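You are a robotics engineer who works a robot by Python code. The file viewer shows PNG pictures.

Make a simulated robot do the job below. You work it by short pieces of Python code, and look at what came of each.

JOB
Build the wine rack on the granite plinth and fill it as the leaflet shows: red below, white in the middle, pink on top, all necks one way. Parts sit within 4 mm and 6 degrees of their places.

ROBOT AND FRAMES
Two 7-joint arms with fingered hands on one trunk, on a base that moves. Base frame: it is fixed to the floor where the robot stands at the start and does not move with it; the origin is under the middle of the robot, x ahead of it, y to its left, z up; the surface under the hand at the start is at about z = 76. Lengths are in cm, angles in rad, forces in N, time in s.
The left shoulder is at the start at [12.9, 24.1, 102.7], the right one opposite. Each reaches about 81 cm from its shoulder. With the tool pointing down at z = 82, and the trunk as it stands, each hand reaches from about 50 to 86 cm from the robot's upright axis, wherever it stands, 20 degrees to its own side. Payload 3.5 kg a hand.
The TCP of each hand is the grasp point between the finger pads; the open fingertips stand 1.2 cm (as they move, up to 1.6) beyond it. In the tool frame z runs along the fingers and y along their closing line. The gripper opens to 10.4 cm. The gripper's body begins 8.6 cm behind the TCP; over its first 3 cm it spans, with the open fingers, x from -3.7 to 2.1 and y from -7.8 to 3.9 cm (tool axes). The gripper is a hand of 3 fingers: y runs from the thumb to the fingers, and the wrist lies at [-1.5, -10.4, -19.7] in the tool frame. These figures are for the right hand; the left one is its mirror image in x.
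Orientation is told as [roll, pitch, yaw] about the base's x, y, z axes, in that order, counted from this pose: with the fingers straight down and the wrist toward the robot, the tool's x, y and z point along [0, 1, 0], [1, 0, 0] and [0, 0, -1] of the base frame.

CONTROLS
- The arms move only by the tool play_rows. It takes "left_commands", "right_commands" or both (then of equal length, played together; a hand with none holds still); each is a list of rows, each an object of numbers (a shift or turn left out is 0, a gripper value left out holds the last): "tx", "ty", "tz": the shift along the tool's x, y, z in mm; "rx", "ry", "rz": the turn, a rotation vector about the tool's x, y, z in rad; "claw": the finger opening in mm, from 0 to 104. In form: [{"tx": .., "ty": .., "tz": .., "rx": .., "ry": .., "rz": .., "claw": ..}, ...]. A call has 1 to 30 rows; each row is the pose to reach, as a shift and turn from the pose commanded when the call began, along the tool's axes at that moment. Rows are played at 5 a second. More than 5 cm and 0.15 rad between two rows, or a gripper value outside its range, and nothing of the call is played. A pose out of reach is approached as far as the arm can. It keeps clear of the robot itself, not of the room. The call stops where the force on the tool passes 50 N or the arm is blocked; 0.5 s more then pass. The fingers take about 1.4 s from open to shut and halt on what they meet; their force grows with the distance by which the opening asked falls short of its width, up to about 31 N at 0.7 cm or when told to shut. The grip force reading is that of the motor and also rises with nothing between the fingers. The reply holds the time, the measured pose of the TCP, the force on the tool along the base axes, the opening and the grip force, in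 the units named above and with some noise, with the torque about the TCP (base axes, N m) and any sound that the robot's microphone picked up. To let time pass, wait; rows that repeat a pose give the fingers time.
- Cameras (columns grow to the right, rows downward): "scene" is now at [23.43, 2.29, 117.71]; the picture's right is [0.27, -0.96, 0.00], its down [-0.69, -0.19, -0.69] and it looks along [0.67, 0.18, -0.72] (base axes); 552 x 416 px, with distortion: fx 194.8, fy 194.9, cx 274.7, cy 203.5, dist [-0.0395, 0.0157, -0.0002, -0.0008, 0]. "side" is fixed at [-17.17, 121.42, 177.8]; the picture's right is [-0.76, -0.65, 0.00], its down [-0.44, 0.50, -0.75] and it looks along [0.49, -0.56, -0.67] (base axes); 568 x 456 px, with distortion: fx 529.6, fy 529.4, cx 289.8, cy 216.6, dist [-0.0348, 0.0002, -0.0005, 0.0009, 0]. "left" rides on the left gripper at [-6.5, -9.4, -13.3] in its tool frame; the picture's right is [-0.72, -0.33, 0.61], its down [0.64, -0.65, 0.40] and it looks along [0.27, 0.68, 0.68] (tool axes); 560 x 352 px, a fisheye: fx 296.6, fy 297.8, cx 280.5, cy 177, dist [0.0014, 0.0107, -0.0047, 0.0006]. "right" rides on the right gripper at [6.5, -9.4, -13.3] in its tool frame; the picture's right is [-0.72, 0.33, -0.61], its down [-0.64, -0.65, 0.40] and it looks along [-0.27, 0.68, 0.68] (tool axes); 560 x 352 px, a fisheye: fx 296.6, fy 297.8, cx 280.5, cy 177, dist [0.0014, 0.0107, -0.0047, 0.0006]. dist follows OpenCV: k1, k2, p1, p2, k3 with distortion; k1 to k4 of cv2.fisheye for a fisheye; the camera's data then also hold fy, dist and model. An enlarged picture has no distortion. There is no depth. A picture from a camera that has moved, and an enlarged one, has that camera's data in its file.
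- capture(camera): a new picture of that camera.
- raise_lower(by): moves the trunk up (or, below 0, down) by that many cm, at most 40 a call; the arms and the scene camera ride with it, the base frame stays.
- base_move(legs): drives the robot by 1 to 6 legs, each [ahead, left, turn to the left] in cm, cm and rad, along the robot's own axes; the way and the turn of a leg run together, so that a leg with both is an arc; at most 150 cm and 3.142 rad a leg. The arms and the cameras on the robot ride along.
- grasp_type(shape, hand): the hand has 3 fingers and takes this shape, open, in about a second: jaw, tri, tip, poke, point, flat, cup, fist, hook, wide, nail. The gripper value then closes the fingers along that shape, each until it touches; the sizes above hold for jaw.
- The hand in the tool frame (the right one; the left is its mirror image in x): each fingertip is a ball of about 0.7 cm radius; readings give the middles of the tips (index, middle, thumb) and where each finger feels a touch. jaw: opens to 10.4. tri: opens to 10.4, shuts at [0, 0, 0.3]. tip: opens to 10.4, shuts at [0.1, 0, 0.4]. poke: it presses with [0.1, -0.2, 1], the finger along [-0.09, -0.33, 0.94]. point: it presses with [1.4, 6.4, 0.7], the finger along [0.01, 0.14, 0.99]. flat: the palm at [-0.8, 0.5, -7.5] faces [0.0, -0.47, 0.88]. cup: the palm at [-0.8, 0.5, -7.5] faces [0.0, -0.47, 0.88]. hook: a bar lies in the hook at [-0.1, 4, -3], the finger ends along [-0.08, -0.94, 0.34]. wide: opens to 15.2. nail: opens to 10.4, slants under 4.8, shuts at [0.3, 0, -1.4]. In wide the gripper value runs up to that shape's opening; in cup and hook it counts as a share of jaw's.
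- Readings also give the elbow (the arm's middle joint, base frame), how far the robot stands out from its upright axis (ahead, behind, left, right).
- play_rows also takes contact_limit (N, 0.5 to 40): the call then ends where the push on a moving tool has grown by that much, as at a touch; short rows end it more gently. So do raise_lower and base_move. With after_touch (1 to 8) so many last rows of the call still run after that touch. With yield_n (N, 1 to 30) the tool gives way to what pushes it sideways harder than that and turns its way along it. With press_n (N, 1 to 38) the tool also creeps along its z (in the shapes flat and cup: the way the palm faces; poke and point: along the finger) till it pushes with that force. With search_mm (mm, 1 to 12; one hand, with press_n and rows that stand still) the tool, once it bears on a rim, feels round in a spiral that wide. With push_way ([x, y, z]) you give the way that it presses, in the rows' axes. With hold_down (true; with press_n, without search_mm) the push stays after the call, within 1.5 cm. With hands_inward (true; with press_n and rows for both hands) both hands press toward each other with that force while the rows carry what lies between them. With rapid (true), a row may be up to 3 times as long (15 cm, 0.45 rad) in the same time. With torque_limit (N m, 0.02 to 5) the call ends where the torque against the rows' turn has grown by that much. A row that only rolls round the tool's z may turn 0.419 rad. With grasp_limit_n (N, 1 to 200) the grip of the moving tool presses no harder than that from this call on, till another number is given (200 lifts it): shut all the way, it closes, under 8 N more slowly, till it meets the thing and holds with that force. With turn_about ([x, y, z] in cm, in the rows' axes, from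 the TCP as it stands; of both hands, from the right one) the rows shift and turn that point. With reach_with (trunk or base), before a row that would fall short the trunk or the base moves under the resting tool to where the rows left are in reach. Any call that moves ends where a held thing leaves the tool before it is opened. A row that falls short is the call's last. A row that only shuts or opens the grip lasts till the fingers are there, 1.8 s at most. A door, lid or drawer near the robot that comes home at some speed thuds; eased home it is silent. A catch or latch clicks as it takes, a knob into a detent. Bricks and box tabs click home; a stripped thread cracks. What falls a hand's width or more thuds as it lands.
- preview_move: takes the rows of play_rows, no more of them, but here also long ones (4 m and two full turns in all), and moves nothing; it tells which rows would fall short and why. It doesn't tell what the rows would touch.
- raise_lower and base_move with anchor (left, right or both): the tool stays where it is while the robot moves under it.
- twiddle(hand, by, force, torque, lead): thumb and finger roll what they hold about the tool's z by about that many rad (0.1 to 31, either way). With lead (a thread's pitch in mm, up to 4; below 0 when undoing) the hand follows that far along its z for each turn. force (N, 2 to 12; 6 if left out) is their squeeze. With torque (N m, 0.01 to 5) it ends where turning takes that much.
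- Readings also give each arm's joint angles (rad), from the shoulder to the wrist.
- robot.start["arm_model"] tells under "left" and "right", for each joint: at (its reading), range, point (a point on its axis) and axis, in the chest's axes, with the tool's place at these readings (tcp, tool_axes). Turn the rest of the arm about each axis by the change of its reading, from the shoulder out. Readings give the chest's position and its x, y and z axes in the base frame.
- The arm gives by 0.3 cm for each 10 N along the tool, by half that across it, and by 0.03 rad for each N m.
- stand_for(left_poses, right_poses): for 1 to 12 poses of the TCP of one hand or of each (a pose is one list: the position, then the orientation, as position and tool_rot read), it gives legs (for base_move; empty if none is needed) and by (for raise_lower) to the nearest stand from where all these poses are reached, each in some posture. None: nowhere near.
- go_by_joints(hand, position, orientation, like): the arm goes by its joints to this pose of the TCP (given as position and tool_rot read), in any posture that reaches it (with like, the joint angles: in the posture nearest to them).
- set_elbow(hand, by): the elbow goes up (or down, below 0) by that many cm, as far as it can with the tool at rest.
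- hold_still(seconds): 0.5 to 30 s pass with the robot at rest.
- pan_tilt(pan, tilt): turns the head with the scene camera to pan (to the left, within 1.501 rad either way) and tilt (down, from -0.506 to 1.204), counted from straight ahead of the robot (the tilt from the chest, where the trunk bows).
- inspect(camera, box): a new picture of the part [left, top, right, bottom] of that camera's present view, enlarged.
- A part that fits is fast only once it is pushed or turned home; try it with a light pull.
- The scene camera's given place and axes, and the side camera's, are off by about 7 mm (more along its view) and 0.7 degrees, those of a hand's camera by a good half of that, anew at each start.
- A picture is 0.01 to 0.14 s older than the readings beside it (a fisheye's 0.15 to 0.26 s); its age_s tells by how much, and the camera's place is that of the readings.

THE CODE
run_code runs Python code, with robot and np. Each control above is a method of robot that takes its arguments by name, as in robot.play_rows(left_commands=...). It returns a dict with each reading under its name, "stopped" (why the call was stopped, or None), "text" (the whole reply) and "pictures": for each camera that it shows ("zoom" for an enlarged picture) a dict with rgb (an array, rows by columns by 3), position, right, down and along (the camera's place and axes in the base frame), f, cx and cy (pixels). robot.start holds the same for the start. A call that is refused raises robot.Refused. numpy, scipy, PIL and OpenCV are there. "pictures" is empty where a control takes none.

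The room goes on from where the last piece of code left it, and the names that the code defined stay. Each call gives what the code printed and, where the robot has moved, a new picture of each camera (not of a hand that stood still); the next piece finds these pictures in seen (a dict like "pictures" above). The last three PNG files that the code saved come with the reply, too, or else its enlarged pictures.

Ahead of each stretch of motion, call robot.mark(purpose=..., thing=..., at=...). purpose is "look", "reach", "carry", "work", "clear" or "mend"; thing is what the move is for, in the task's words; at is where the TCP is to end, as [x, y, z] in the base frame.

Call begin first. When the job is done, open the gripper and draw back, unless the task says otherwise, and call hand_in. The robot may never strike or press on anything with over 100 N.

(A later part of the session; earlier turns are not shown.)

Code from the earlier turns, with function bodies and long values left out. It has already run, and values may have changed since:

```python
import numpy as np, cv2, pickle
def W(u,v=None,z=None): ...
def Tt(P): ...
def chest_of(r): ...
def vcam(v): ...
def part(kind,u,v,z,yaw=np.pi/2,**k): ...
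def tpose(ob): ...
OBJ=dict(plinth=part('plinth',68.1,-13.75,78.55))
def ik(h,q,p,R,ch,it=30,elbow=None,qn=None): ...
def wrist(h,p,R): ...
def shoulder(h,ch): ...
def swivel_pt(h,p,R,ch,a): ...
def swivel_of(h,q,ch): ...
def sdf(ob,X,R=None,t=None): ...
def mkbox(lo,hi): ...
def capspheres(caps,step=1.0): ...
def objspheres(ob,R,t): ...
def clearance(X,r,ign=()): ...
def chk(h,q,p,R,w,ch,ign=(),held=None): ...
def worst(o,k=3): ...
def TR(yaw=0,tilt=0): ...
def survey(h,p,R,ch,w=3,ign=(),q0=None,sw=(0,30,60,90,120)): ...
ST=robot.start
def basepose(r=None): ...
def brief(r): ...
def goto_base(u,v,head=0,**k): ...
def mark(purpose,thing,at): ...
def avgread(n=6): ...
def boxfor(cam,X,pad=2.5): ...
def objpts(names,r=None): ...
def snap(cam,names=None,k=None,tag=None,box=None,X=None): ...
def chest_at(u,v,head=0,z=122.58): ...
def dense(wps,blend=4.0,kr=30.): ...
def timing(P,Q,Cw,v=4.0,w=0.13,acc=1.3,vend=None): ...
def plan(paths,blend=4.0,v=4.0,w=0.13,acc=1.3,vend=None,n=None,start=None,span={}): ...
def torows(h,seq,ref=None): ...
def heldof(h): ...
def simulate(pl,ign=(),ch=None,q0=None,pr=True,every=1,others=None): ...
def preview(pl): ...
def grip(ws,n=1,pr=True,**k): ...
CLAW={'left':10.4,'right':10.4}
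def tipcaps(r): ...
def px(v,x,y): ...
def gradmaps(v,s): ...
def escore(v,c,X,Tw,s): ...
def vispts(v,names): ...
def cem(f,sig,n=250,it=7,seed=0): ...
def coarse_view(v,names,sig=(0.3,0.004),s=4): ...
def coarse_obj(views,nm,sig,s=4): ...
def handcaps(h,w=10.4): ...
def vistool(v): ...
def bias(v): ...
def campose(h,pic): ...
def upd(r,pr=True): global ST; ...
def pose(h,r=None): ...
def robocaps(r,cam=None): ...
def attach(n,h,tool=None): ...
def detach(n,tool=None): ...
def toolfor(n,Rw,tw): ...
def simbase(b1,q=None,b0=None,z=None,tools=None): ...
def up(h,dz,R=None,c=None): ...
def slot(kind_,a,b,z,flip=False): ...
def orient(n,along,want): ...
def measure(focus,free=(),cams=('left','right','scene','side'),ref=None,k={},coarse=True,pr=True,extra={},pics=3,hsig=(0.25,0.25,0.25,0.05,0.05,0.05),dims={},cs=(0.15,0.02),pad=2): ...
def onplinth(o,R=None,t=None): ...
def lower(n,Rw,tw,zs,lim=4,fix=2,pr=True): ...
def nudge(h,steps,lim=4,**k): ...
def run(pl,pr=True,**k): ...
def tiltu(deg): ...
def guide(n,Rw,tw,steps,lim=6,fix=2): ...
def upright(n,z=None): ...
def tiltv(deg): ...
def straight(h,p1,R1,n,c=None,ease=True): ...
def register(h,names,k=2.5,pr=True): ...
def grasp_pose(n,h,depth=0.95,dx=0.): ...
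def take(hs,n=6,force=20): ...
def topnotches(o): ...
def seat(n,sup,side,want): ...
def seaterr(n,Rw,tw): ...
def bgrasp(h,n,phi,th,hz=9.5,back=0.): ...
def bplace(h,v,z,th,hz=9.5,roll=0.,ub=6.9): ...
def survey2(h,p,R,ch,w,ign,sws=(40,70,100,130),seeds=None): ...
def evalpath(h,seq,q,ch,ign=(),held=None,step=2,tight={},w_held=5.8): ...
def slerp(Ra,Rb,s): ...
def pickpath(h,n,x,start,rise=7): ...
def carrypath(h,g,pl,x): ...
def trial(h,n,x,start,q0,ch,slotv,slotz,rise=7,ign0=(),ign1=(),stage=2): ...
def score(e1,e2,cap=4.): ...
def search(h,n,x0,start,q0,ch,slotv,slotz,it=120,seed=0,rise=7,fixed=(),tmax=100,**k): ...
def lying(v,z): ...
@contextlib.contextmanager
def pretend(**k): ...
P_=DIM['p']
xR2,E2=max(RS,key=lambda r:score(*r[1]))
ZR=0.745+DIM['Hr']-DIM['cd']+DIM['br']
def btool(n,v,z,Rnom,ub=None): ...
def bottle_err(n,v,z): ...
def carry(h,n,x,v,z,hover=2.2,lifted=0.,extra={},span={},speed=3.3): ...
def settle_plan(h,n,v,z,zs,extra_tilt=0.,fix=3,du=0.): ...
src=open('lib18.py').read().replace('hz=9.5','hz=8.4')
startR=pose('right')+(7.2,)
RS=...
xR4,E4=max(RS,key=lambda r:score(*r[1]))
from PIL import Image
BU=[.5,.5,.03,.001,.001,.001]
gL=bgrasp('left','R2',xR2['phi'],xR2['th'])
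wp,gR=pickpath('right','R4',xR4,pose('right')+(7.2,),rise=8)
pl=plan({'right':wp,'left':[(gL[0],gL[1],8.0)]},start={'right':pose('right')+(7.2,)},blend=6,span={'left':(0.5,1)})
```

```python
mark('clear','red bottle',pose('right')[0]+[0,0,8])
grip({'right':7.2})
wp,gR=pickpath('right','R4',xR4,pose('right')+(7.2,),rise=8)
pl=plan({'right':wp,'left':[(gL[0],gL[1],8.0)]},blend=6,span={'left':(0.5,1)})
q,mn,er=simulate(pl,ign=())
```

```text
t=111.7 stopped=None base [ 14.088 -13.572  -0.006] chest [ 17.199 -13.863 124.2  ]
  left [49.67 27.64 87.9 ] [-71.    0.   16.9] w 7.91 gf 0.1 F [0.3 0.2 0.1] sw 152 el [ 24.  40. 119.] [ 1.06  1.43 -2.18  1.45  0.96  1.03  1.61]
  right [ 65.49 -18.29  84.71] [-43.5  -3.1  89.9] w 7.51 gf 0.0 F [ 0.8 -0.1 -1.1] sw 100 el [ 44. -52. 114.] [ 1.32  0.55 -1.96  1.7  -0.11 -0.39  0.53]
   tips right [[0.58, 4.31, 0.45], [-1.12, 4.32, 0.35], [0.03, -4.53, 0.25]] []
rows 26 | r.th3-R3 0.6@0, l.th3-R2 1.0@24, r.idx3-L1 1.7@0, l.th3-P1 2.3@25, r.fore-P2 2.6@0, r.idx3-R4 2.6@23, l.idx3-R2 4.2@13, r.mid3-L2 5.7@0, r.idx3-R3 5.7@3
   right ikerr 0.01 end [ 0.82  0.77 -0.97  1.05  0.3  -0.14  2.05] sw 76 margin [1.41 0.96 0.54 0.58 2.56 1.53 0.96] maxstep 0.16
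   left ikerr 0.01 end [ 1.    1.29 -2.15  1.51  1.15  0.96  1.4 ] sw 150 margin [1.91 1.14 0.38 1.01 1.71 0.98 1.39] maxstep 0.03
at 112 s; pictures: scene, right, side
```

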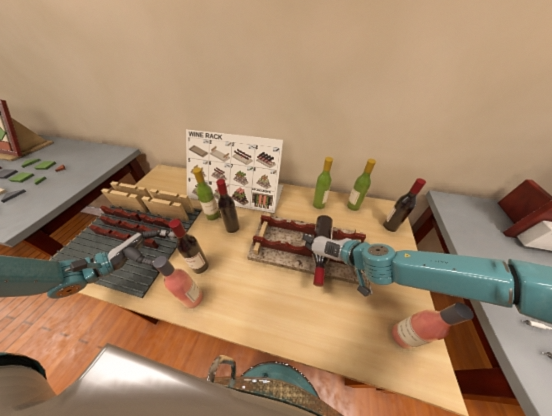

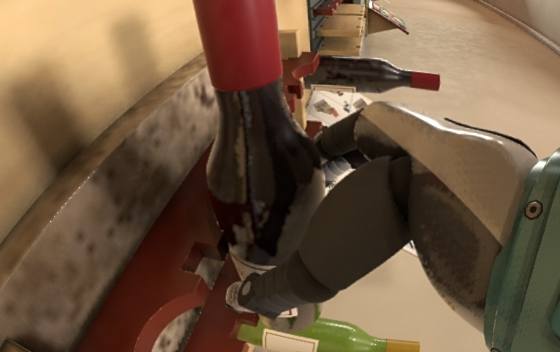

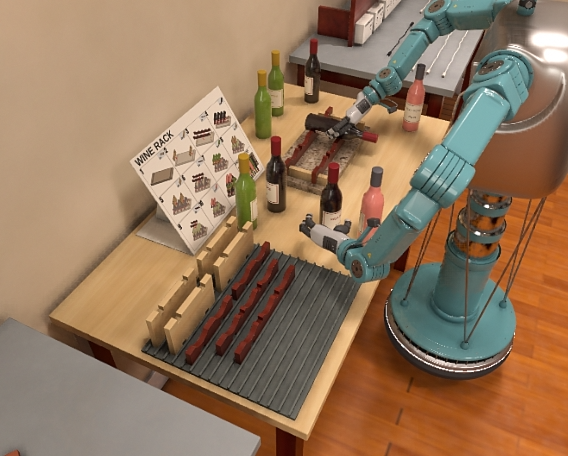

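```python
mark('reach','red bottles (one for each hand)',gR[0])
r=run(pl)
VS=measure(['R4','R3'],free=['R4','R3'],cams=('right','scene','side'),extra={'R4':BU,'R3':[.3,.3,.3,.02,.02,.02]},cs=(0.3,0.01),pics=1)
bottle_err('R3',-P_/2,ZR)
VS=measure(['R2'],free=['R2'],cams=('left',),extra={'R2':[.02,.02,.02,.001,.001,.001]},cs=(0.02,0.001),pics=0)
print(Tt(pose('left')[0]-bgrasp('left','R2',xR2['phi'],xR2['th'])[0]))
```

```text
t=117.4 stopped=None base [ 14.088 -13.572  -0.006] chest [ 17.338 -13.778 124.19 ]
  left [51.68 21.27 84.75] [-71.   -0.   17.5] w 7.91 gf 0.0 F [ 0.2  0.3 -0.4] sw 150 el [ 27.  38. 116.] [ 0.98  1.29 -2.12  1.51  1.15  0.95  1.4 ]
  right [ 81.12 -50.25  88.01] [ 58.8   0.1 -45.2] w 7.77 gf 0.1 F [-0.4 -0.3  0. ] sw 75 el [ 35. -57. 107.] [ 0.8   0.76 -0.95  1.04  0.35 -0.14  1.98]
   miss right [-0.09  0.02 -0.3 ] [ 1.8  1.6 -2.4]
   miss left [ 0.08 -0.01  0.07] [-1.5 -0.7  3.8]
right@117 W3:30/57 0.23 R4:125/128 0.15
scene@117 plinth:120/120 0.31 F1:83/83 0.33 L1:134/139 0.18 L2:139/145 0.26 W2:66/66 0.25 W3:56/66 0.78 R3:134/137 0.39 R4:124/131 0.23
side@117 plinth:42/42 0.16 F1:75/84 0.17 L1:72/75 0.13 L2:95/101 0.14 R3:123/129 0.22 R4:139/139 0.25
  vis-read right [-0.11 -0.02 -0.  ] [0.  0.4 0.2]
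  R4 u,v,z [ 17.55  -31.793  -2.109] axis [-0.002  0.001  1.   ] sd [0.023 0.02  0.018 0.001 0.001 0.001]
  R3 u,v,z [ 7.147 -4.325  6.264] axis [-1.     0.004  0.005] sd [0.02  0.032 0.041 0.019 0.006 0.002]
  bottle error at rear rail [ 0.05 -0.06  0.01] front rail [ 0.05 -0.02  0.06]
left@117 plinth:67/67 0.17 F2:39/42 0.19 L1:228/229 0.17 L2:154/154 0.26 W1:84/87 0.21 W2:101/105 0.39 W3:119/126 0.35 R1:80/85 0.20 R2:89/92 0.11 R3:50/50 0.42 R4:36/36 0.58 P1:19/19 0.46
  vis-read left [-0.06  0.1  -0.27] [-2.5  0.3  0.5]
  R2 u,v,z [-16.377  34.939  -2.126] axis [ 0.001 -0.     1.   ] sd [0.017 0.013 0.012 0.001 0.001 0.001]
[-0.051  0.13  -0.163]
at 117 s; pictures: scene, right, left, side, a.png
```

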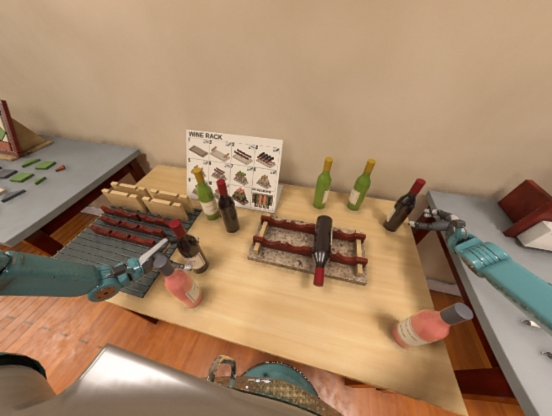

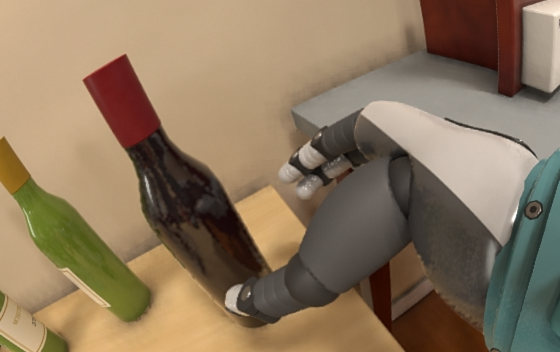

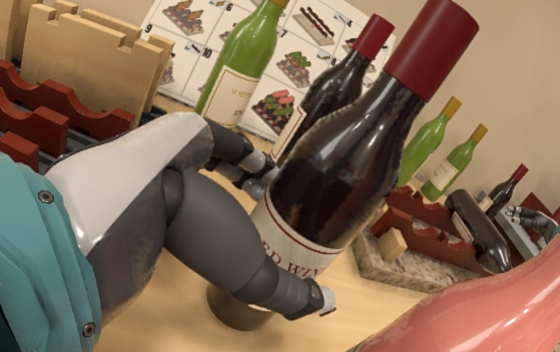

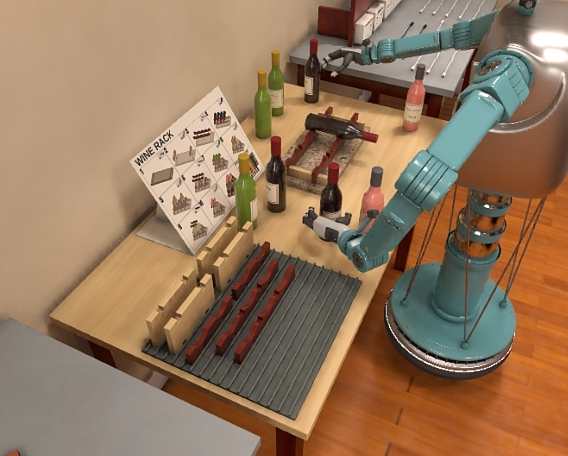

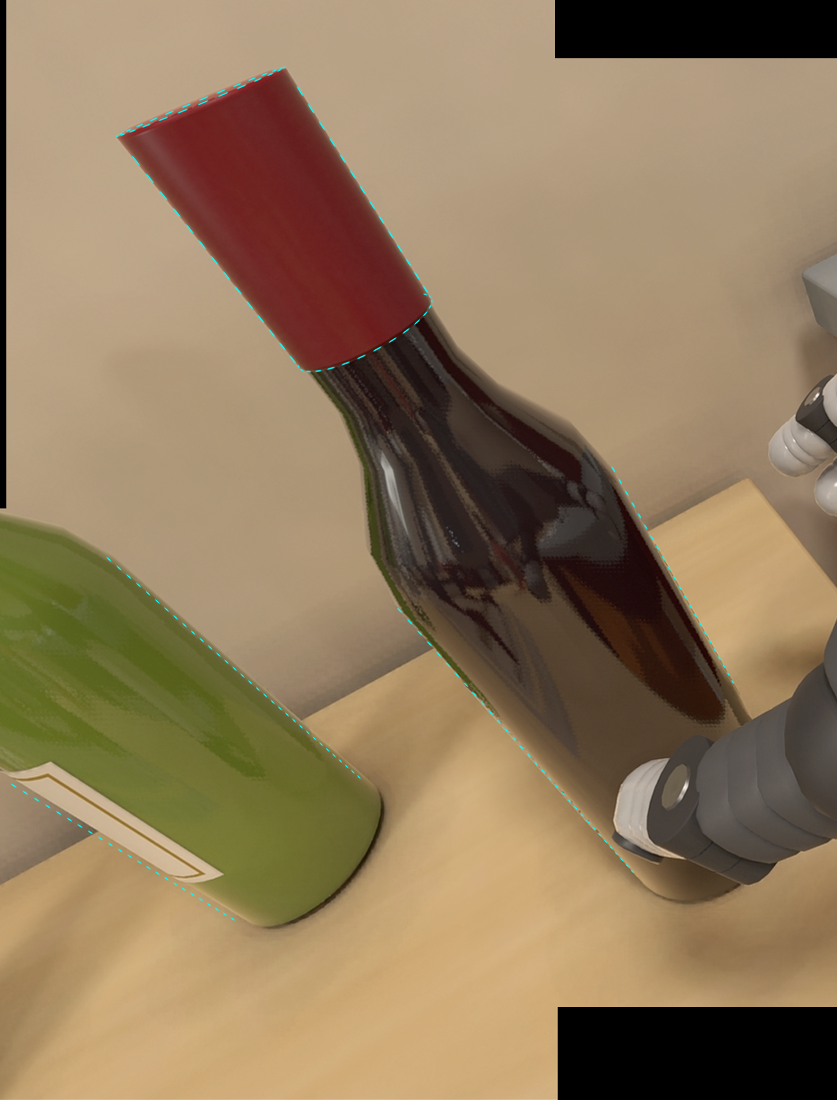

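```python
gR=bgrasp('right','R4',xR4['phi'],xR4['th'])
mark('reach','red bottles (one for each hand)',gR[0])
pl=plan({'right':[(gR[0],gR[1],8.0)]},v=2.5)
simulate(pl)
r=run(pl)
print(Tt(pose('right')[0]-gR[0]))
if np.abs(r['right_contact_force']).max()<2.5:
    r=grip({'left':0,'right':0},grasp_limit_n=200)
    attach('R2','left');attach('R4','right')
    VS=measure(['R2'],cams=('left','scene','side'),hsig=(.4,.4,.4,.05,.05,.05),cs=(0.3,0.03),pics=1)
    VS=measure(['R4'],cams=('right','scene','side'),hsig=(.4,.4,.4,.05,.05,.05),cs=(0.3,0.03),pics=0)
```

```text
rows 5 | r.th3-R4 1.0@4, r.idx3-R4 1.4@2, r.elbow-P2 2.3@4, r.mid3-table 6.8@4, r.fore-P2 8.2@0, r.th3-plinth 10.5@4, r.idx3-wall 11.5@4, r.th3-F1 11.8@4, r.th3-W3 12.0@4
   right ikerr 0.01 end [ 0.95  0.48 -1.06  0.6   0.35  0.02  1.97] sw 71 margin [1.96 0.88 1.5  0.56 2.52 1.87 1.02] maxstep 0.13
t=118.8 stopped=None base [ 14.088 -13.572  -0.006] chest [ 17.338 -13.778 124.19 ]
  left [51.68 21.27 84.75] [-71.   -0.   17.5] w 7.91 gf 0.0 F [-0.7  0.   0.6] sw 150 el [ 27.  38. 116.] [ 0.98  1.29 -2.12  1.51  1.15  0.95  1.4 ]
  right [ 85.49 -45.88  84.74] [ 58.8   0.1 -45.1] w 7.77 gf 0.1 F [ 0.8 -0.9  0.3] sw 72 el [ 41. -50. 107.] [ 0.96  0.47 -1.08  0.58  0.37  0.02  1.96]
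   miss right [0.01 0.18 0.02] [ 1.4  1.3 -1.6]
[0.007 0.181 0.022]
t=120.9 stopped=None base [ 14.088 -13.572  -0.006] chest [ 17.322 -13.794 124.2  ]
  left [51.65 21.23 84.77] [-71.   -0.1  17.4] w 4.54 gf 30.7 F [-0.3 -0.3  1.1] sw 150 el [ 27.  38. 116.] [ 0.98  1.29 -2.12  1.51  1.15  0.95  1.4 ]
  right [ 85.5  -45.86  84.75] [ 58.8   0.  -45.2] w 4.52 gf 30.9 F [ 1.3  0.7 -0.1] sw 72 el [ 41. -50. 107.] [ 0.96  0.47 -1.07  0.58  0.37  0.02  1.95]
   tips left [[-0.47, 3.19, 0.37], [1.04, 3.2, 0.45], [0.03, -3.4, 0.35]] [('left_touch', [[-0.53, 2.75, 0.28], [1.16, 2.79, 0.43], [-0.1, -3.05, 0.35]])]
   tips right [[0.61, 3.14, 0.39], [-1.08, 3.23, 0.4], [-0.05, -3.35, 0.28]] [('right_touch', [[0.49, 2.68, 0.34], [-1.17, 2.88, 0.38], [-0.01, -3.0, 0.29]])]
left@121 plinth:65/66 0.15 F2:39/42 0.17 L1:226/229 0.17 L2:155/155 0.22 W1:86/88 0.31 W2:102/106 0.38 W3:117/126 0.37 R1:82/87 0.27 R2:91/93 0.06 R3:50/50 0.45 P1:19/19 0.41
scene@121 B1:12/12 0.39 R2:110/114 0.36 P1:15/15 0.16
side@121 plinth:21/21 0.22 F2:26/26 0.30 L1:71/71 0.12 R2:85/92 0.17
  vis-read left [-0.05  0.05 -0.26] [-2.2  0.7  0.4]
  R2 u,v,z [-16.486  35.03   -2.107] axis [ 0.005 -0.004  1.   ] sd [0.034 0.022 0.013 0.001 0.002 0.05 ]
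  in-hand change R2 [-0.24 -0.03 -0.16] [9.25 0.32 3.05]
right@121 W3:38/38 0.16 R4:62/63 0.08
scene@121 R4:117/118 0.25
side@121 R4:128/129 0.23
  vis-read right [-0.11 -0.19 -0.13] [-1.4  1.2 -2.2]
  R4 u,v,z [ 17.557 -31.848  -2.118] axis [-0.004  0.005  1.   ] sd [0.044 0.037 0.033 0.002 0.002 0.05 ]
  in-hand change R4 [ 0.2  -0.02  0.1 ] [-10.84   0.09   6.34]
at 121 s; pictures: scene, right, left, side, a.png
```

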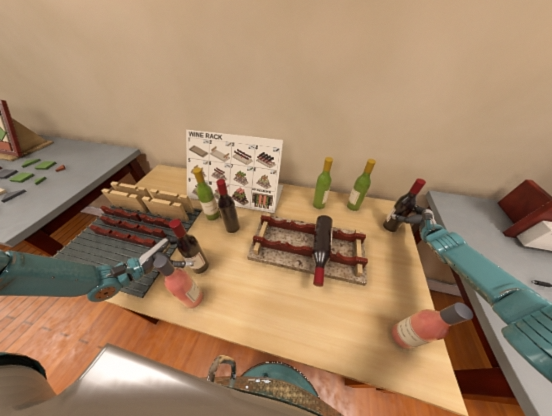

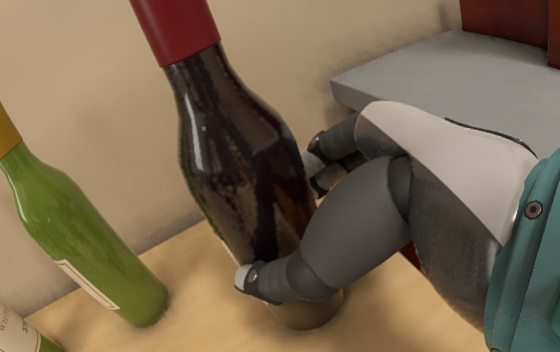

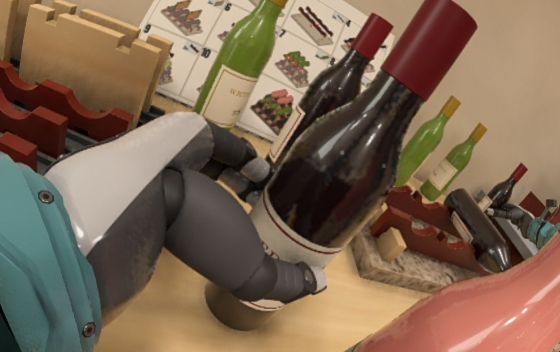

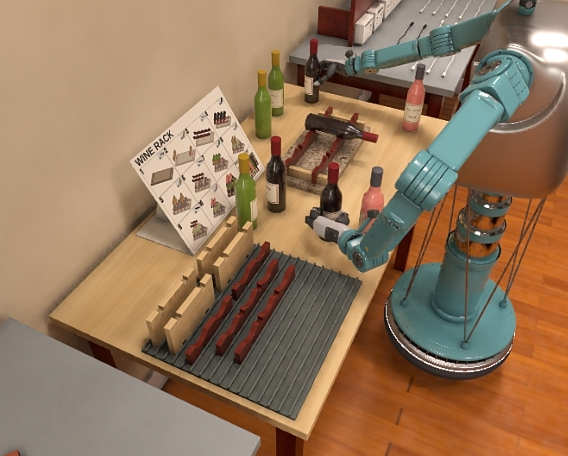

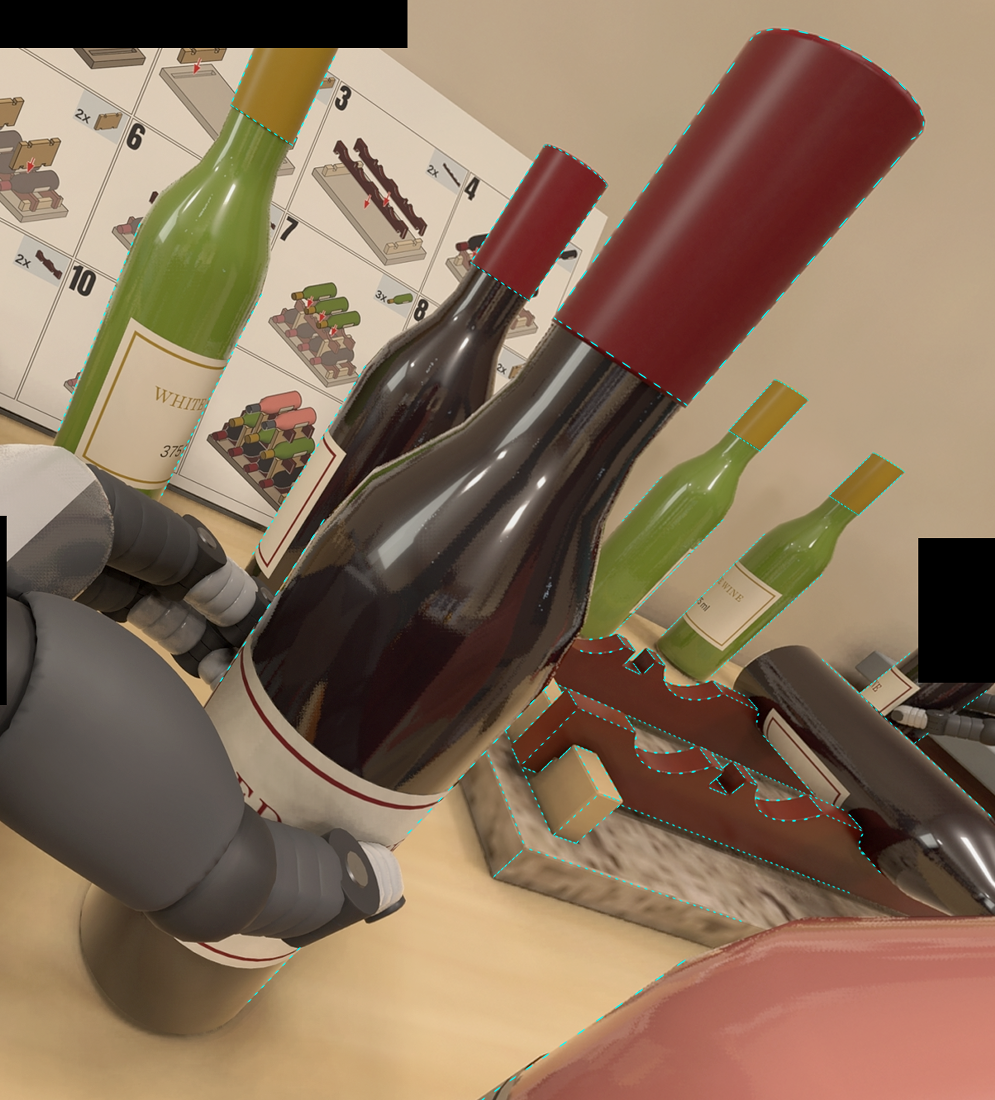

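```python
pl,gp=carry('left','R2',xR2,P_/2,ZR,hover=2.8)
q,mn,er=simulate(pl)
preview(pl);
print(Tt(gp[0]))
```

```text
rows 26 | l.load-table 0.7@0, l.load-L1 2.0@25, l.load-L2 2.1@25, l.cam-P1 2.3@8, l.idx3-R3 2.4@25, l.th2-P1 3.0@1, l.load-R3 3.2@25, l.th3-L1 3.5@25, l.load-R1 3.6@9
   left ikerr 0.01 end [ 1.6   0.49 -2.19  1.45  0.03  0.22  1.  ] sw 118 margin [1.31 0.89 0.37 0.72 1.72 1.06 1.54] maxstep 0.10
preview: every row is in reach
left fingertips at the last pose, as now bent (base frame): [[67.5, 5.8, 88.0], [68.9, 6.3, 88.5], [66.1, 12.1, 86.6]]
[66.734 -9.731 84.714]
at 121 s; pictures: scene, side
```

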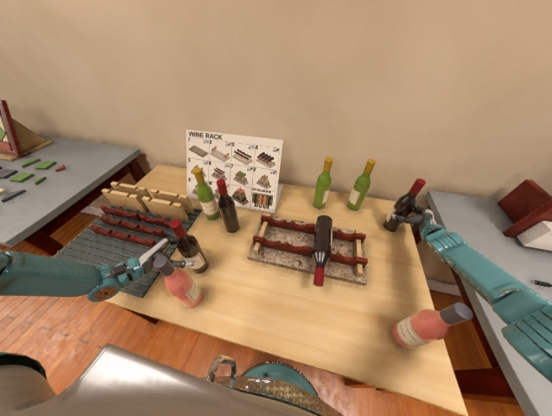

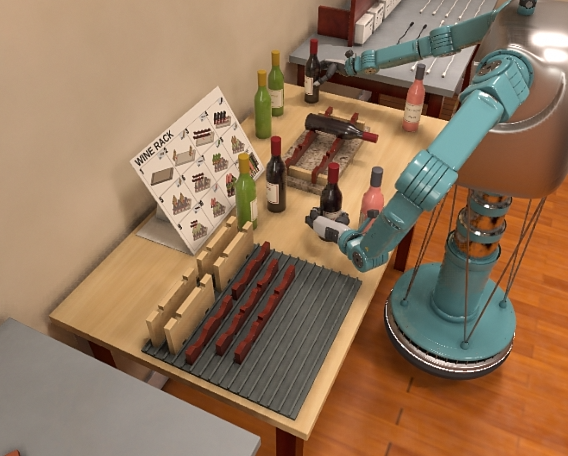

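```python
mark('carry','red bottle',gp[0])
r=run(pl)
VS=measure(['R2','L1','L2'],cams=('left','scene','side'),cs=(0.3,0.05),hsig=(.5,.5,.5,.1,.1,.1))
bottle_err('R2',P_/2,ZR)
print(ST['left_fingertips'],ST.get('left_touch'))
```

```text
t=126.6 stopped=None base [ 14.088 -13.572  -0.006] chest [ 17.331 -13.62  124.13 ]
  left [66.72 -9.75 87.56] [ 18.5 -13.9 -90.1] w 4.41 gf 31.1 F [ 0.5  0.4 -6.9] sw 117 el [ 47.  22. 120.] [ 1.61  0.48 -2.18  1.45 -0.    0.21  1.04]
  right [ 85.65 -45.89  84.72] [ 58.7   0.1 -45.2] w 4.39 gf 31.2 F [-0.4  0.7  0.9] sw 71 el [ 41. -50. 107.] [ 0.95  0.48 -1.06  0.61  0.37  0.    1.95]
   miss left [-0.01 -0.02  0.05] [1.5 2.9 1.8]
left@127 plinth:50/50 0.22 F1:6/6 0.26 F2:3/3 0.66 L1:176/176 0.20 L2:110/113 0.19 W2:40/40 0.28 R2:92/95 0.10 R3:49/50 0.33 P2:17/17 0.27
scene@127 plinth:170/172 0.37 F1:82/82 0.30 F2:68/68 0.28 L1:283/294 0.17 L2:175/180 0.20 W2:4/4 0.27 W3:8/9 0.70 R2:90/97 0.43 R3:96/98 0.42
side@127 plinth:161/163 0.32 F1:21/21 0.22 F2:68/69 0.26 L1:187/193 0.20 L2:167/172 0.26 W3:10/10 0.60 R1:52/52 0.22 R2:94/105 0.57 R3:24/24 0.12 P1:25/25 0.14
  vis-read left [0.18 0.09 0.1 ] [-2.7 -2.3  0.3]
  R2 u,v,z [7.241 4.567 9.363] axis [-0.999 -0.02  -0.026] sd [0.015 0.042 0.043 0.095 0.03  0.003]
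  in-hand change R2 [ 0.04 -0.18 -0.21] [-0.91  1.77 -0.96]
  bottle error at rear rail [0.14 0.26 3.04] front rail [0.15 0.07 2.78]
[[-0.66, 3.07, 0.45], [1.04, 3.2, 0.45], [-0.03, -3.52, 0.29]] [[-0.43, 2.72, 0.43], [1.09, 2.74, 0.41], [-0.06, -2.98, 0.4]]
at 127 s; pictures: scene, left, side, a.png, b.png, c.png
```

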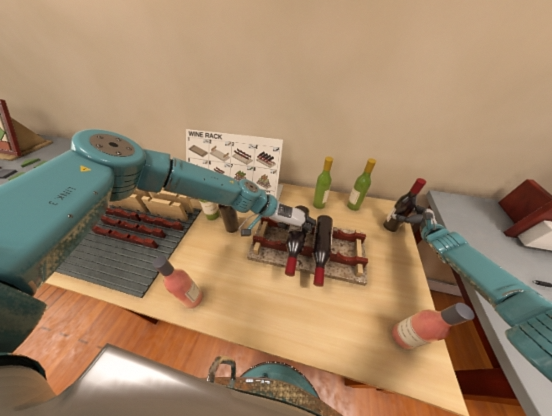

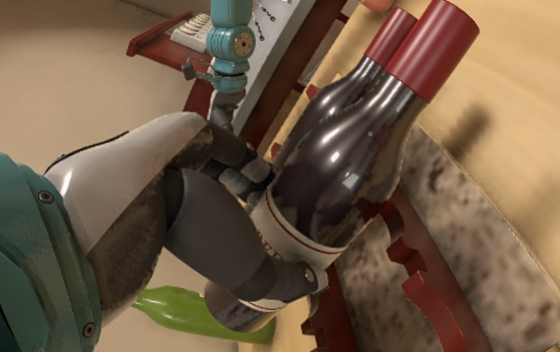

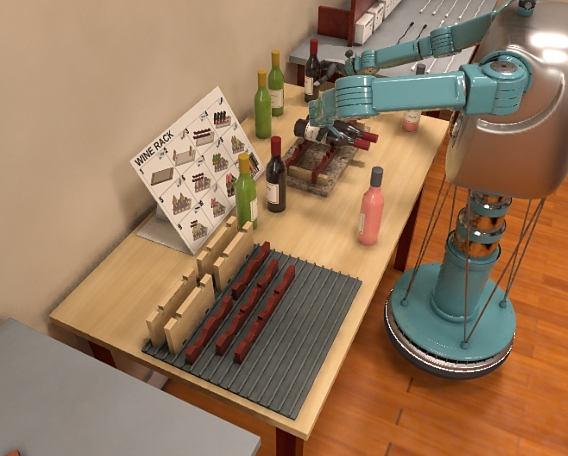

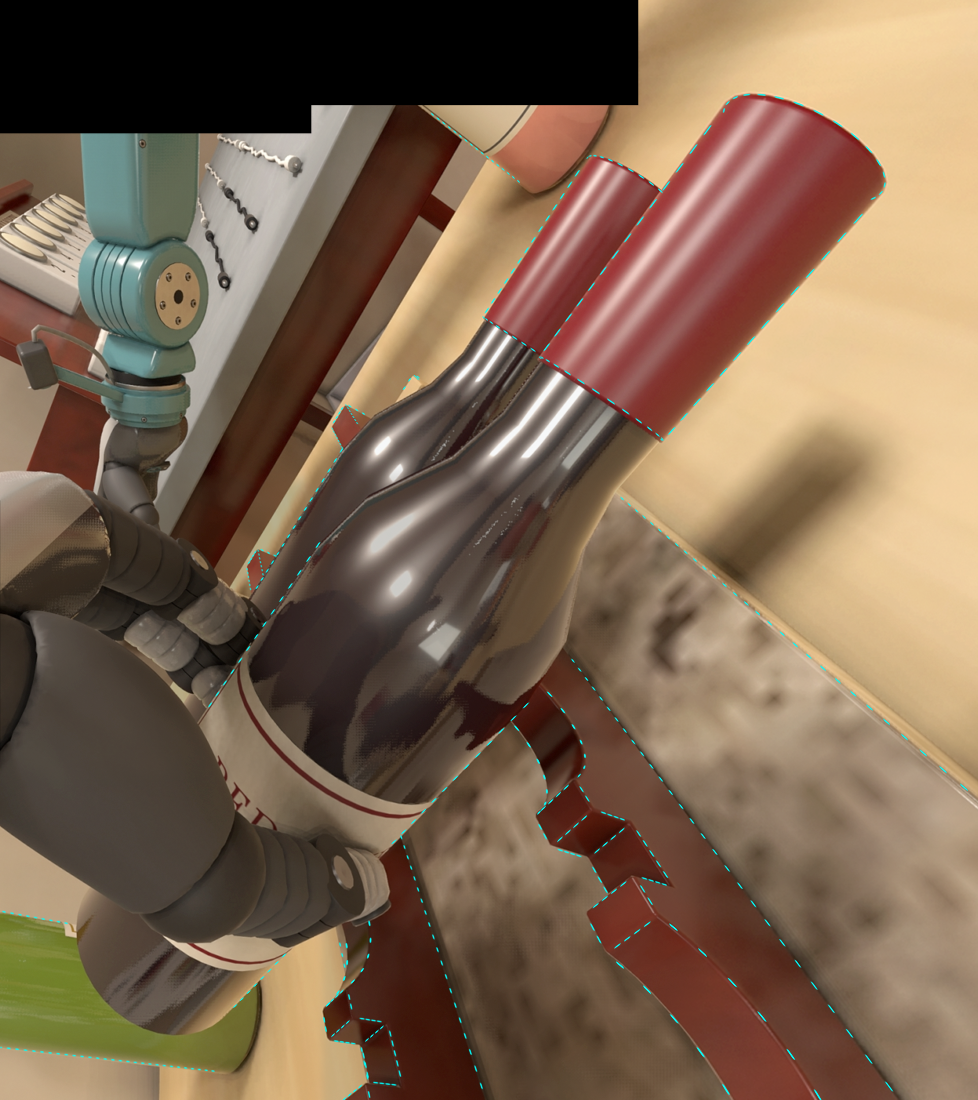

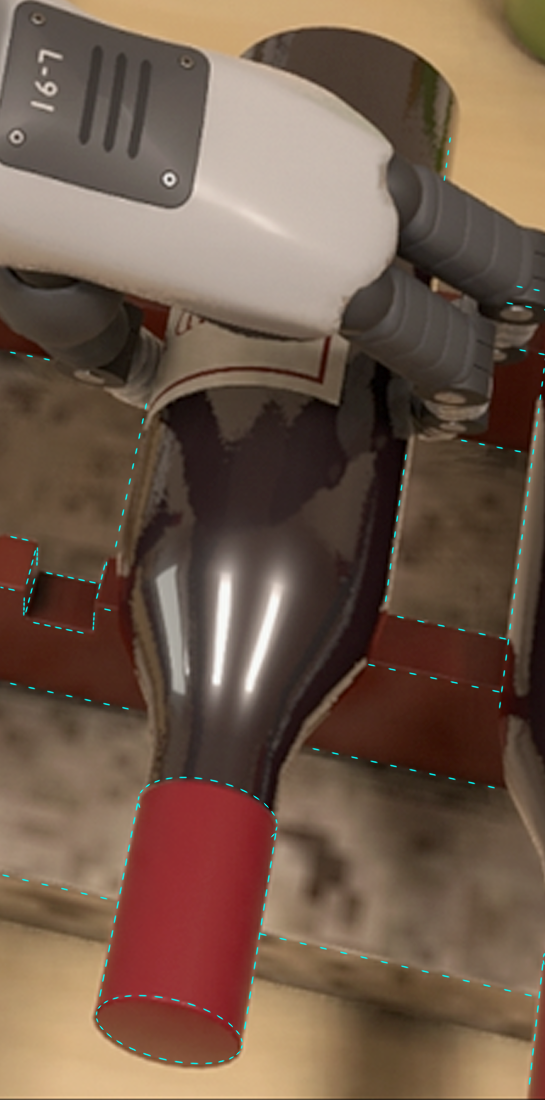

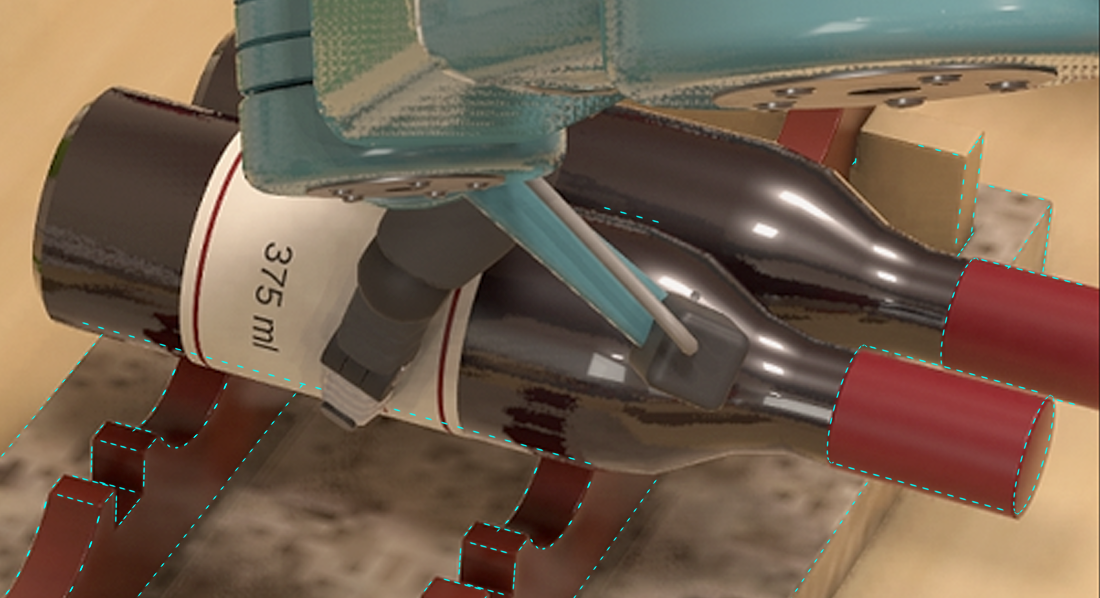

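```python
ZS=[2.4,1.9,1.4,0.95,0.6,0.35,0.15,0,-0.12,-0.22,-0.3]
pl=settle_plan('left','R2',P_/2,ZR,ZS,extra_tilt=0.,fix=3)
simulate(pl,ign=('L1','L2'))
r=run(pl,contact_limit=6.5)
VS=measure(['R2','L1','L2'],cams=('left','scene','side'),cs=(0.2,0.02),hsig=(.3,.3,.3,.05,.05,.05),pics=2)
bottle_err('R2',P_/2,ZR)
```

```text
rows 11 | l.idx3-R3 1.4@10, l.load-R3 2.8@7, l.load-plinth 3.1@10, l.th3-plinth 4.2@10, l.load-table 5.2@10, l.th3-table 6.3@10, l.wrist-R1 6.9@10, l.th2-F2 7.5@10, l.th3-F2 9.0@0
   left ikerr 0.01 end [ 1.51  0.45 -2.15  1.33 -0.01  0.29  1.  ] sw 116 margin [1.38 0.85 0.39 1.09 2.85 1.72 1.97] maxstep 0.02
t=129.1 stopped=stopped in row 10 (left hand): the force on the tool changed by as much as was asked; the commanded pose now lies on the row's line, as far along as the tool got base [ 14.088 -13.572  -0.006] chest [ 17.312 -13.614 124.13 ]
  left [66.6  -9.86 85.02] [ 17.1 -13.8 -91.2] w 4.4 gf 30.8 F [ 0.4 -0.  -4.3] sw 117 el [ 47.  21. 118.] [ 1.54  0.45 -2.17  1.35 -0.01  0.28  1.02]
  right [ 85.63 -45.89  84.73] [ 58.7   0.1 -45.1] w 4.39 gf 31.0 F [0.3 0.6 0.4] sw 71 el [ 41. -50. 107.] [ 0.96  0.48 -1.06  0.61  0.37  0.    1.95]
   miss left [-0.16 -0.06  0.53] [ 4.7 -0.4 -5.1]
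left@129 plinth:41/41 0.20 L1:123/123 0.17 L2:67/67 0.14 W2:34/34 0.22 R2:91/94 0.10 R3:64/67 0.15 P2:14/14 0.77
scene@129 plinth:183/187 0.34 F1:82/83 0.31 F2:61/61 0.21 L1:268/283 0.18 L2:149/159 0.20 R2:93/96 0.24 R3:100/104 0.43
side@129 plinth:154/155 0.32 F1:6/6 0.40 F2:68/69 0.28 L1:159/164 0.22 L2:139/148 0.23 W3:10/10 0.55 R1:51/51 0.23 R2:100/100 0.14 R3:36/36 0.22 P1:26/26 0.10
  vis-read left [ 0.14  0.09 -0.03] [-0.9  1.1  2.5]
  R2 u,v,z [7.133 3.959 6.38 ] axis [-1.     0.021 -0.002] sd [0.014 0.042 0.04  0.048 0.013 0.002]
  in-hand change R2 [0.02 0.27 0.17] [-3.42 -0.11  0.09]
  bottle error at rear rail [ 0.03 -0.25  0.11] front rail [ 0.04 -0.04  0.1 ]
at 129 s; pictures: scene, left, side, a.png, b.png
```

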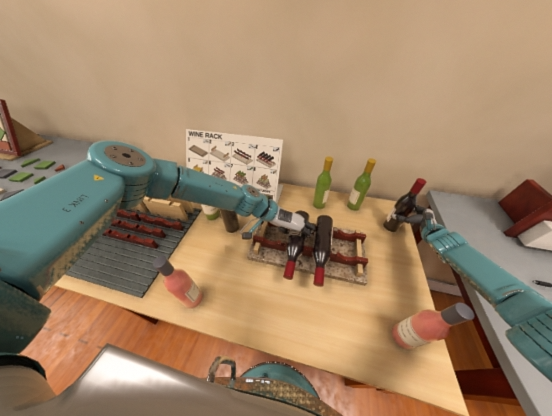

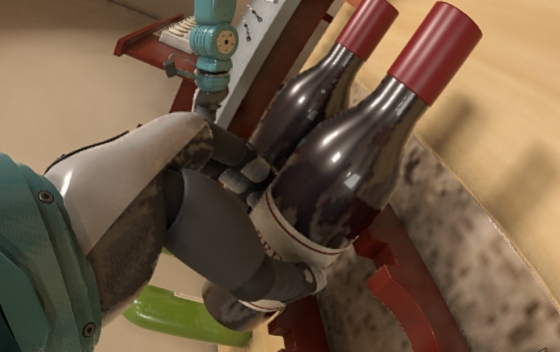

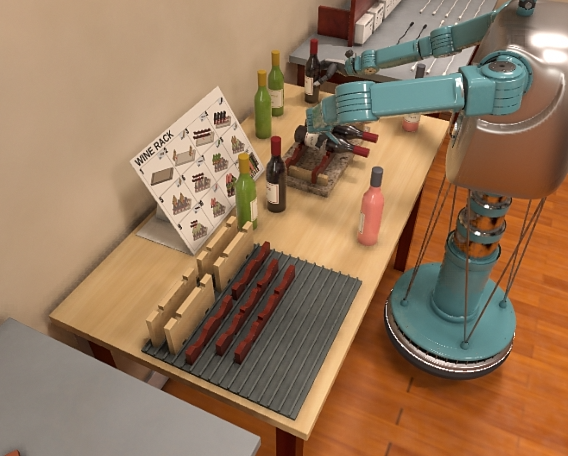

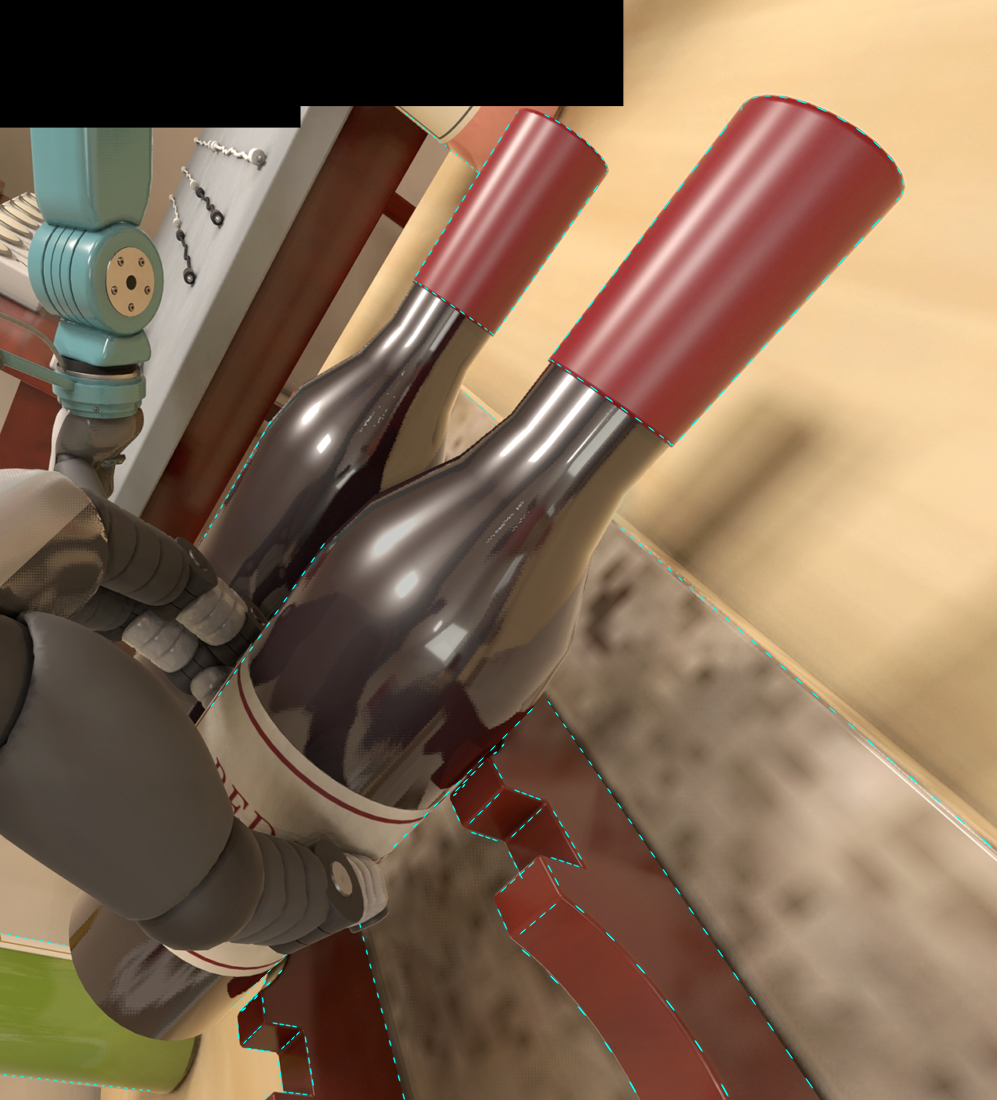

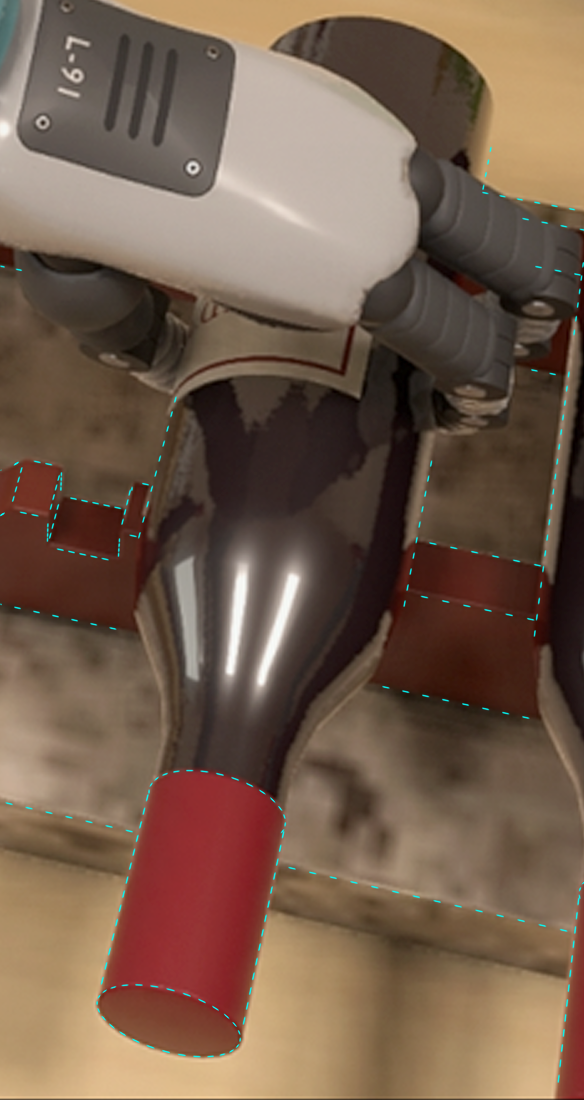

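```python
import time
held4=OBJ['R4'];held2=OBJ['R2']
RS=[]
with pretend(R2=lying(P_/2,ZR),R4=lying(-1.5*P_,ZR)):
    for seed,(phi,th) in enumerate([(-50,25),(-40,22),(-60,22)]):
        RS.append(search('left','R1',dict(phi=phi,th=th,roll=12,v1=[-5,4,8.],s1=0.7,lift=7),pose('left')+(6.8,),ST['left_joint angles'],chest_of(ST),1.5*P_,ZR,it=400,ign0=['R2','L1','L2','R3'],rise=8,seed=seed,tmax=30))
xR1=max(RS,key=lambda z:score(*z[1]))[0]
```

```text
R1 left score 3.4 {'phi': -50.51, 'th': 15.0, 'v1': [0.11, 14.89, 15.71], 's1': 0.48, 'lift': 3.0, 'over': 6.16, 's2': 0.2, 'v2': [-8.72, 5.75, 9.2], 'r2': [0.04, -0.16, -0.22], 'roll': 15.0}
    {'ok': np.True_, 'err': 0.01, 'q': [1.05, 0.93, -1.99, 1.36, 1.9, 0.82, 1.04], 'clr': 2.59, 'who': 'mid1-W1@26/28', 'dq': 0.17, 'rows': 28, 'mg': 0.58, 'mgp': 0.33, 'sw': 125.0}
    {'ok': np.True_, 'err': 0.01, 'q': [1.59, 0.59, -2.29, 1.32, 0.21, 0.47, 0.79], 'clr': 1.62, 'who': 'mid1-W1@0/23', 'dq': 0.15, 'rows': 23, 'mg': 0.28, 'mgp': 0.21, 'sw': 125.74}
R1 left score 3.1 {'phi': -49.32, 'th': 26.16, 'v1': [0.63, 10.83, 22.94], 's1': 1.0, 'lift': 3.0, 'over': 5.27, 's2': 0.71, 'v2': [0.23, -2.33, 10.77], 'r2': [-0.63, 0.41, 0.67], 'roll': 15.0}
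    {'ok': np.True_, 'err': 0.01, 'q': [0.25, 0.83, -0.6, 1.52, -0.58, -0.21, 2.75], 'clr': 2.63, 'who': 'fore-P1@33/34', 'dq': 0.2, 'rows': 34, 'mg': 0.25, 'mgp': 0.17, 'sw': 71.69}
    {'ok': np.True_, 'err': 0.01, 'q': [1.12, 0.79, -1.57, 1.49, -0.93, 0.35, 1.43], 'clr': 1.7, 'who': 'mid1-W1@0/23', 'dq': 0.13, 'rows': 23, 'mg': 1.0, 'mgp': 0.25, 'sw': 92.68}
R1 left score 3.3 {'phi': -49.75, 'th': 22.0, 'v1': [-7.19, 12.59, 7.76], 's1': 0.66, 'lift': 3.0, 'over': 6.82, 's2': 0.71, 'v2': [-3.87, 2.68, 7.31], 'r2': [-0.5, 0.04, 0.46], 'roll': 15.0}
    {'ok': np.True_, 'err': 0.01, 'q': [0.9, 1.01, -1.67, 1.46, 2.01, 0.61, 0.71], 'clr': 2.43, 'who': 'wrist-P1@27/28', 'dq': 0.17, 'rows': 28, 'mg': 0.85, 'mgp': 0.33, 'sw': 111.75}
    {'ok': np.True_, 'err': 0.01, 'q': [1.57, 0.65, -2.27, 1.44, 0.42, 0.34, 0.48], 'clr': 1.65, 'who': 'mid1-W1@0/23', 'dq': 0.14, 'rows': 23, 'mg': 0.29, 'mgp': 0.22, 'sw': 123.73}
at 129 s; pictures: none, as the robot has not moved
```

```python
def pickpath(h,n,x,start,rise=7):
    g=bgrasp(h,n,x['phi'],x['th']);pre=bgrasp(h,n,x['phi'],x['th'],back=x.get('back',7));cw=x.get('cw',8.0)
    p0,Ra,c0=start;a=p0+[0,0,rise];via=(a+pre[0])/2+W(np.array(x['v1']))
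    wp=([(a,Ra,c0)] if rise else [])+[(via,slerp(Ra,g[1],x['s1']),cw),(pre[0],g[1],cw)]
    return wp,g
RS2=[]
with pretend(R2=lying(P_/2,ZR),R4=lying(-1.5*P_,ZR)):
    for seed,k in enumerate((2,2,0)):
        RS2.append(search('left','R1',dict(RS[k][0],cw=7.3,roll=12.),pose('left')+(6.8,),ST['left_joint angles'],chest_of(ST),1.5*P_,ZR,it=450,ign0=['R2','L1','L2','R3'],rise=8,seed=seed+5,tmax=30))
xR1=max(RS2,key=lambda z:score(*z[1]))[0]
with pretend(R2=lying(P_/2,ZR)):
    wp,g=pickpath('left','R1',xR1,pose('left')+(6.8,),rise=8)
    pl=plan({'left':wp},start={'left':pose('left')+(6.8,)},blend=6);q,_,_=simulate(pl)
    pl2=plan({'left':[g]},start={'left':pl['left'][-1]},v=2.5);simulate(pl2,q0=q)
```

```text
R1 left score 3.7 {'phi': -50.67, 'th': 23.64, 'v1': [-7.19, 12.59, 7.76], 's1': 0.64, 'lift': 3.0, 'over': 5.03, 's2': 0.57, 'v2': [-4.08, -1.55, 8.01], 'r2': [-0.62, 0.49, 0.38], 'roll': 15.0, 'cw': 7.3}
    {'ok': np.True_, 'err': 0.01, 'q': [0.96, 1.01, -1.74, 1.47, 2.04, 0.6, 0.7], 'clr': 2.79, 'who': 'mid1-W1@26/28', 'dq': 0.18, 'rows': 28, 'mg': 0.82, 'mgp': 0.33, 'sw': 113.8}
    {'ok': np.True_, 'err': 0.01, 'q': [1.52, 0.68, -2.19, 1.46, 0.33, 0.3, 0.5], 'clr': 1.65, 'who': 'mid1-W1@0/23', 'dq': 0.17, 'rows': 23, 'mg': 0.37, 'mgp': 0.31, 'sw': 119.77}
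R1 left score 3.6 {'phi': -51.11, 'th': 22.0, 'v1': [-7.19, 12.59, 7.76], 's1': 0.68, 'lift': 3.0, 'over': 5.62, 's2': 0.52, 'v2': [-3.5, 0.09, 4.94], 'r2': [-0.49, 0.46, 0.36], 'roll': 14.96, 'cw': 7.3}
    {'ok': np.True_, 'err': 0.01, 'q': [0.9, 1.01, -1.67, 1.45, 1.96, 0.59, 0.76], 'clr': 2.76, 'who': 'mid1-W1@26/28', 'dq': 0.16, 'rows': 28, 'mg': 0.9, 'mgp': 0.33, 'sw': 112.07}
    {'ok': np.True_, 'err': 0.01, 'q': [1.54, 0.67, -2.21, 1.44, 0.28, 0.33, 0.58], 'clr': 1.62, 'who': 'mid1-W1@0/23', 'dq': 0.18, 'rows': 23, 'mg': 0.36, 'mgp': 0.28, 'sw': 120.66}
R1 left score 3.5 {'phi': -50.98, 'th': 16.66, 'v1': [-0.45, 15.88, 13.75], 's1': 0.48, 'lift': 3.0, 'over': 7.13, 's2': 0.2, 'v2': [-9.12, 2.26, 10.9], 'r2': [0.04, -0.16, -0.22], 'roll': 15.0, 'cw': 7.3}
    {'ok': np.True_, 'err': 0.01, 'q': [1.06, 0.95, -1.97, 1.38, 1.91, 0.78, 1.01], 'clr': 2.76, 'who': 'mid1-W1@26/28', 'dq': 0.17, 'rows': 28, 'mg': 0.6, 'mgp': 0.33, 'sw': 124.0}
    {'ok': np.True_, 'err': 0.01, 'q': [1.58, 0.61, -2.28, 1.35, 0.24, 0.44, 0.74], 'clr': 1.61, 'who': 'mid1-W1@0/23', 'dq': 0.13, 'rows': 23, 'mg': 0.29, 'mgp': 0.21, 'sw': 124.97}
rows 23 | l.th3-R2 0.2@0, l.idx3-R3 1.2@0, l.idx2-W1 1.5@22, l.th3-L1 2.5@0, l.idx3-R1 2.8@19, l.cam-P1 2.9@10, l.mid2-W1 3.0@19, l.mid2-R1 3.6@12, l.mid3-R1 3.9@13
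   left ikerr 0.01 end [ 0.95  1.22 -1.75  1.62  1.91  0.59  0.81] sw 120 margin [1.21 0.86 0.33 0.65 0.95 1.41 1.86] maxstep 0.18
rows 5 | l.th3-R1 0.6@4, l.idx1-W1 0.9@2, l.mid1-W1 1.0@3, l.idx2-W1 1.1@1, l.idx3-R1 2.2@1, l.wrist-P1 2.8@4, l.mid3-table 6.7@4, l.mid1-B1 7.0@0, l.mid1-B3 8.4@0
   left ikerr 0.01 end [ 0.96  1.01 -1.74  1.47  2.04  0.6   0.7 ] sw 113 margin [2.01 1.36 0.82 0.91 0.82 1.4  2.21] maxstep 0.07
at 129 s; pictures: none, as the robot has not moved
```

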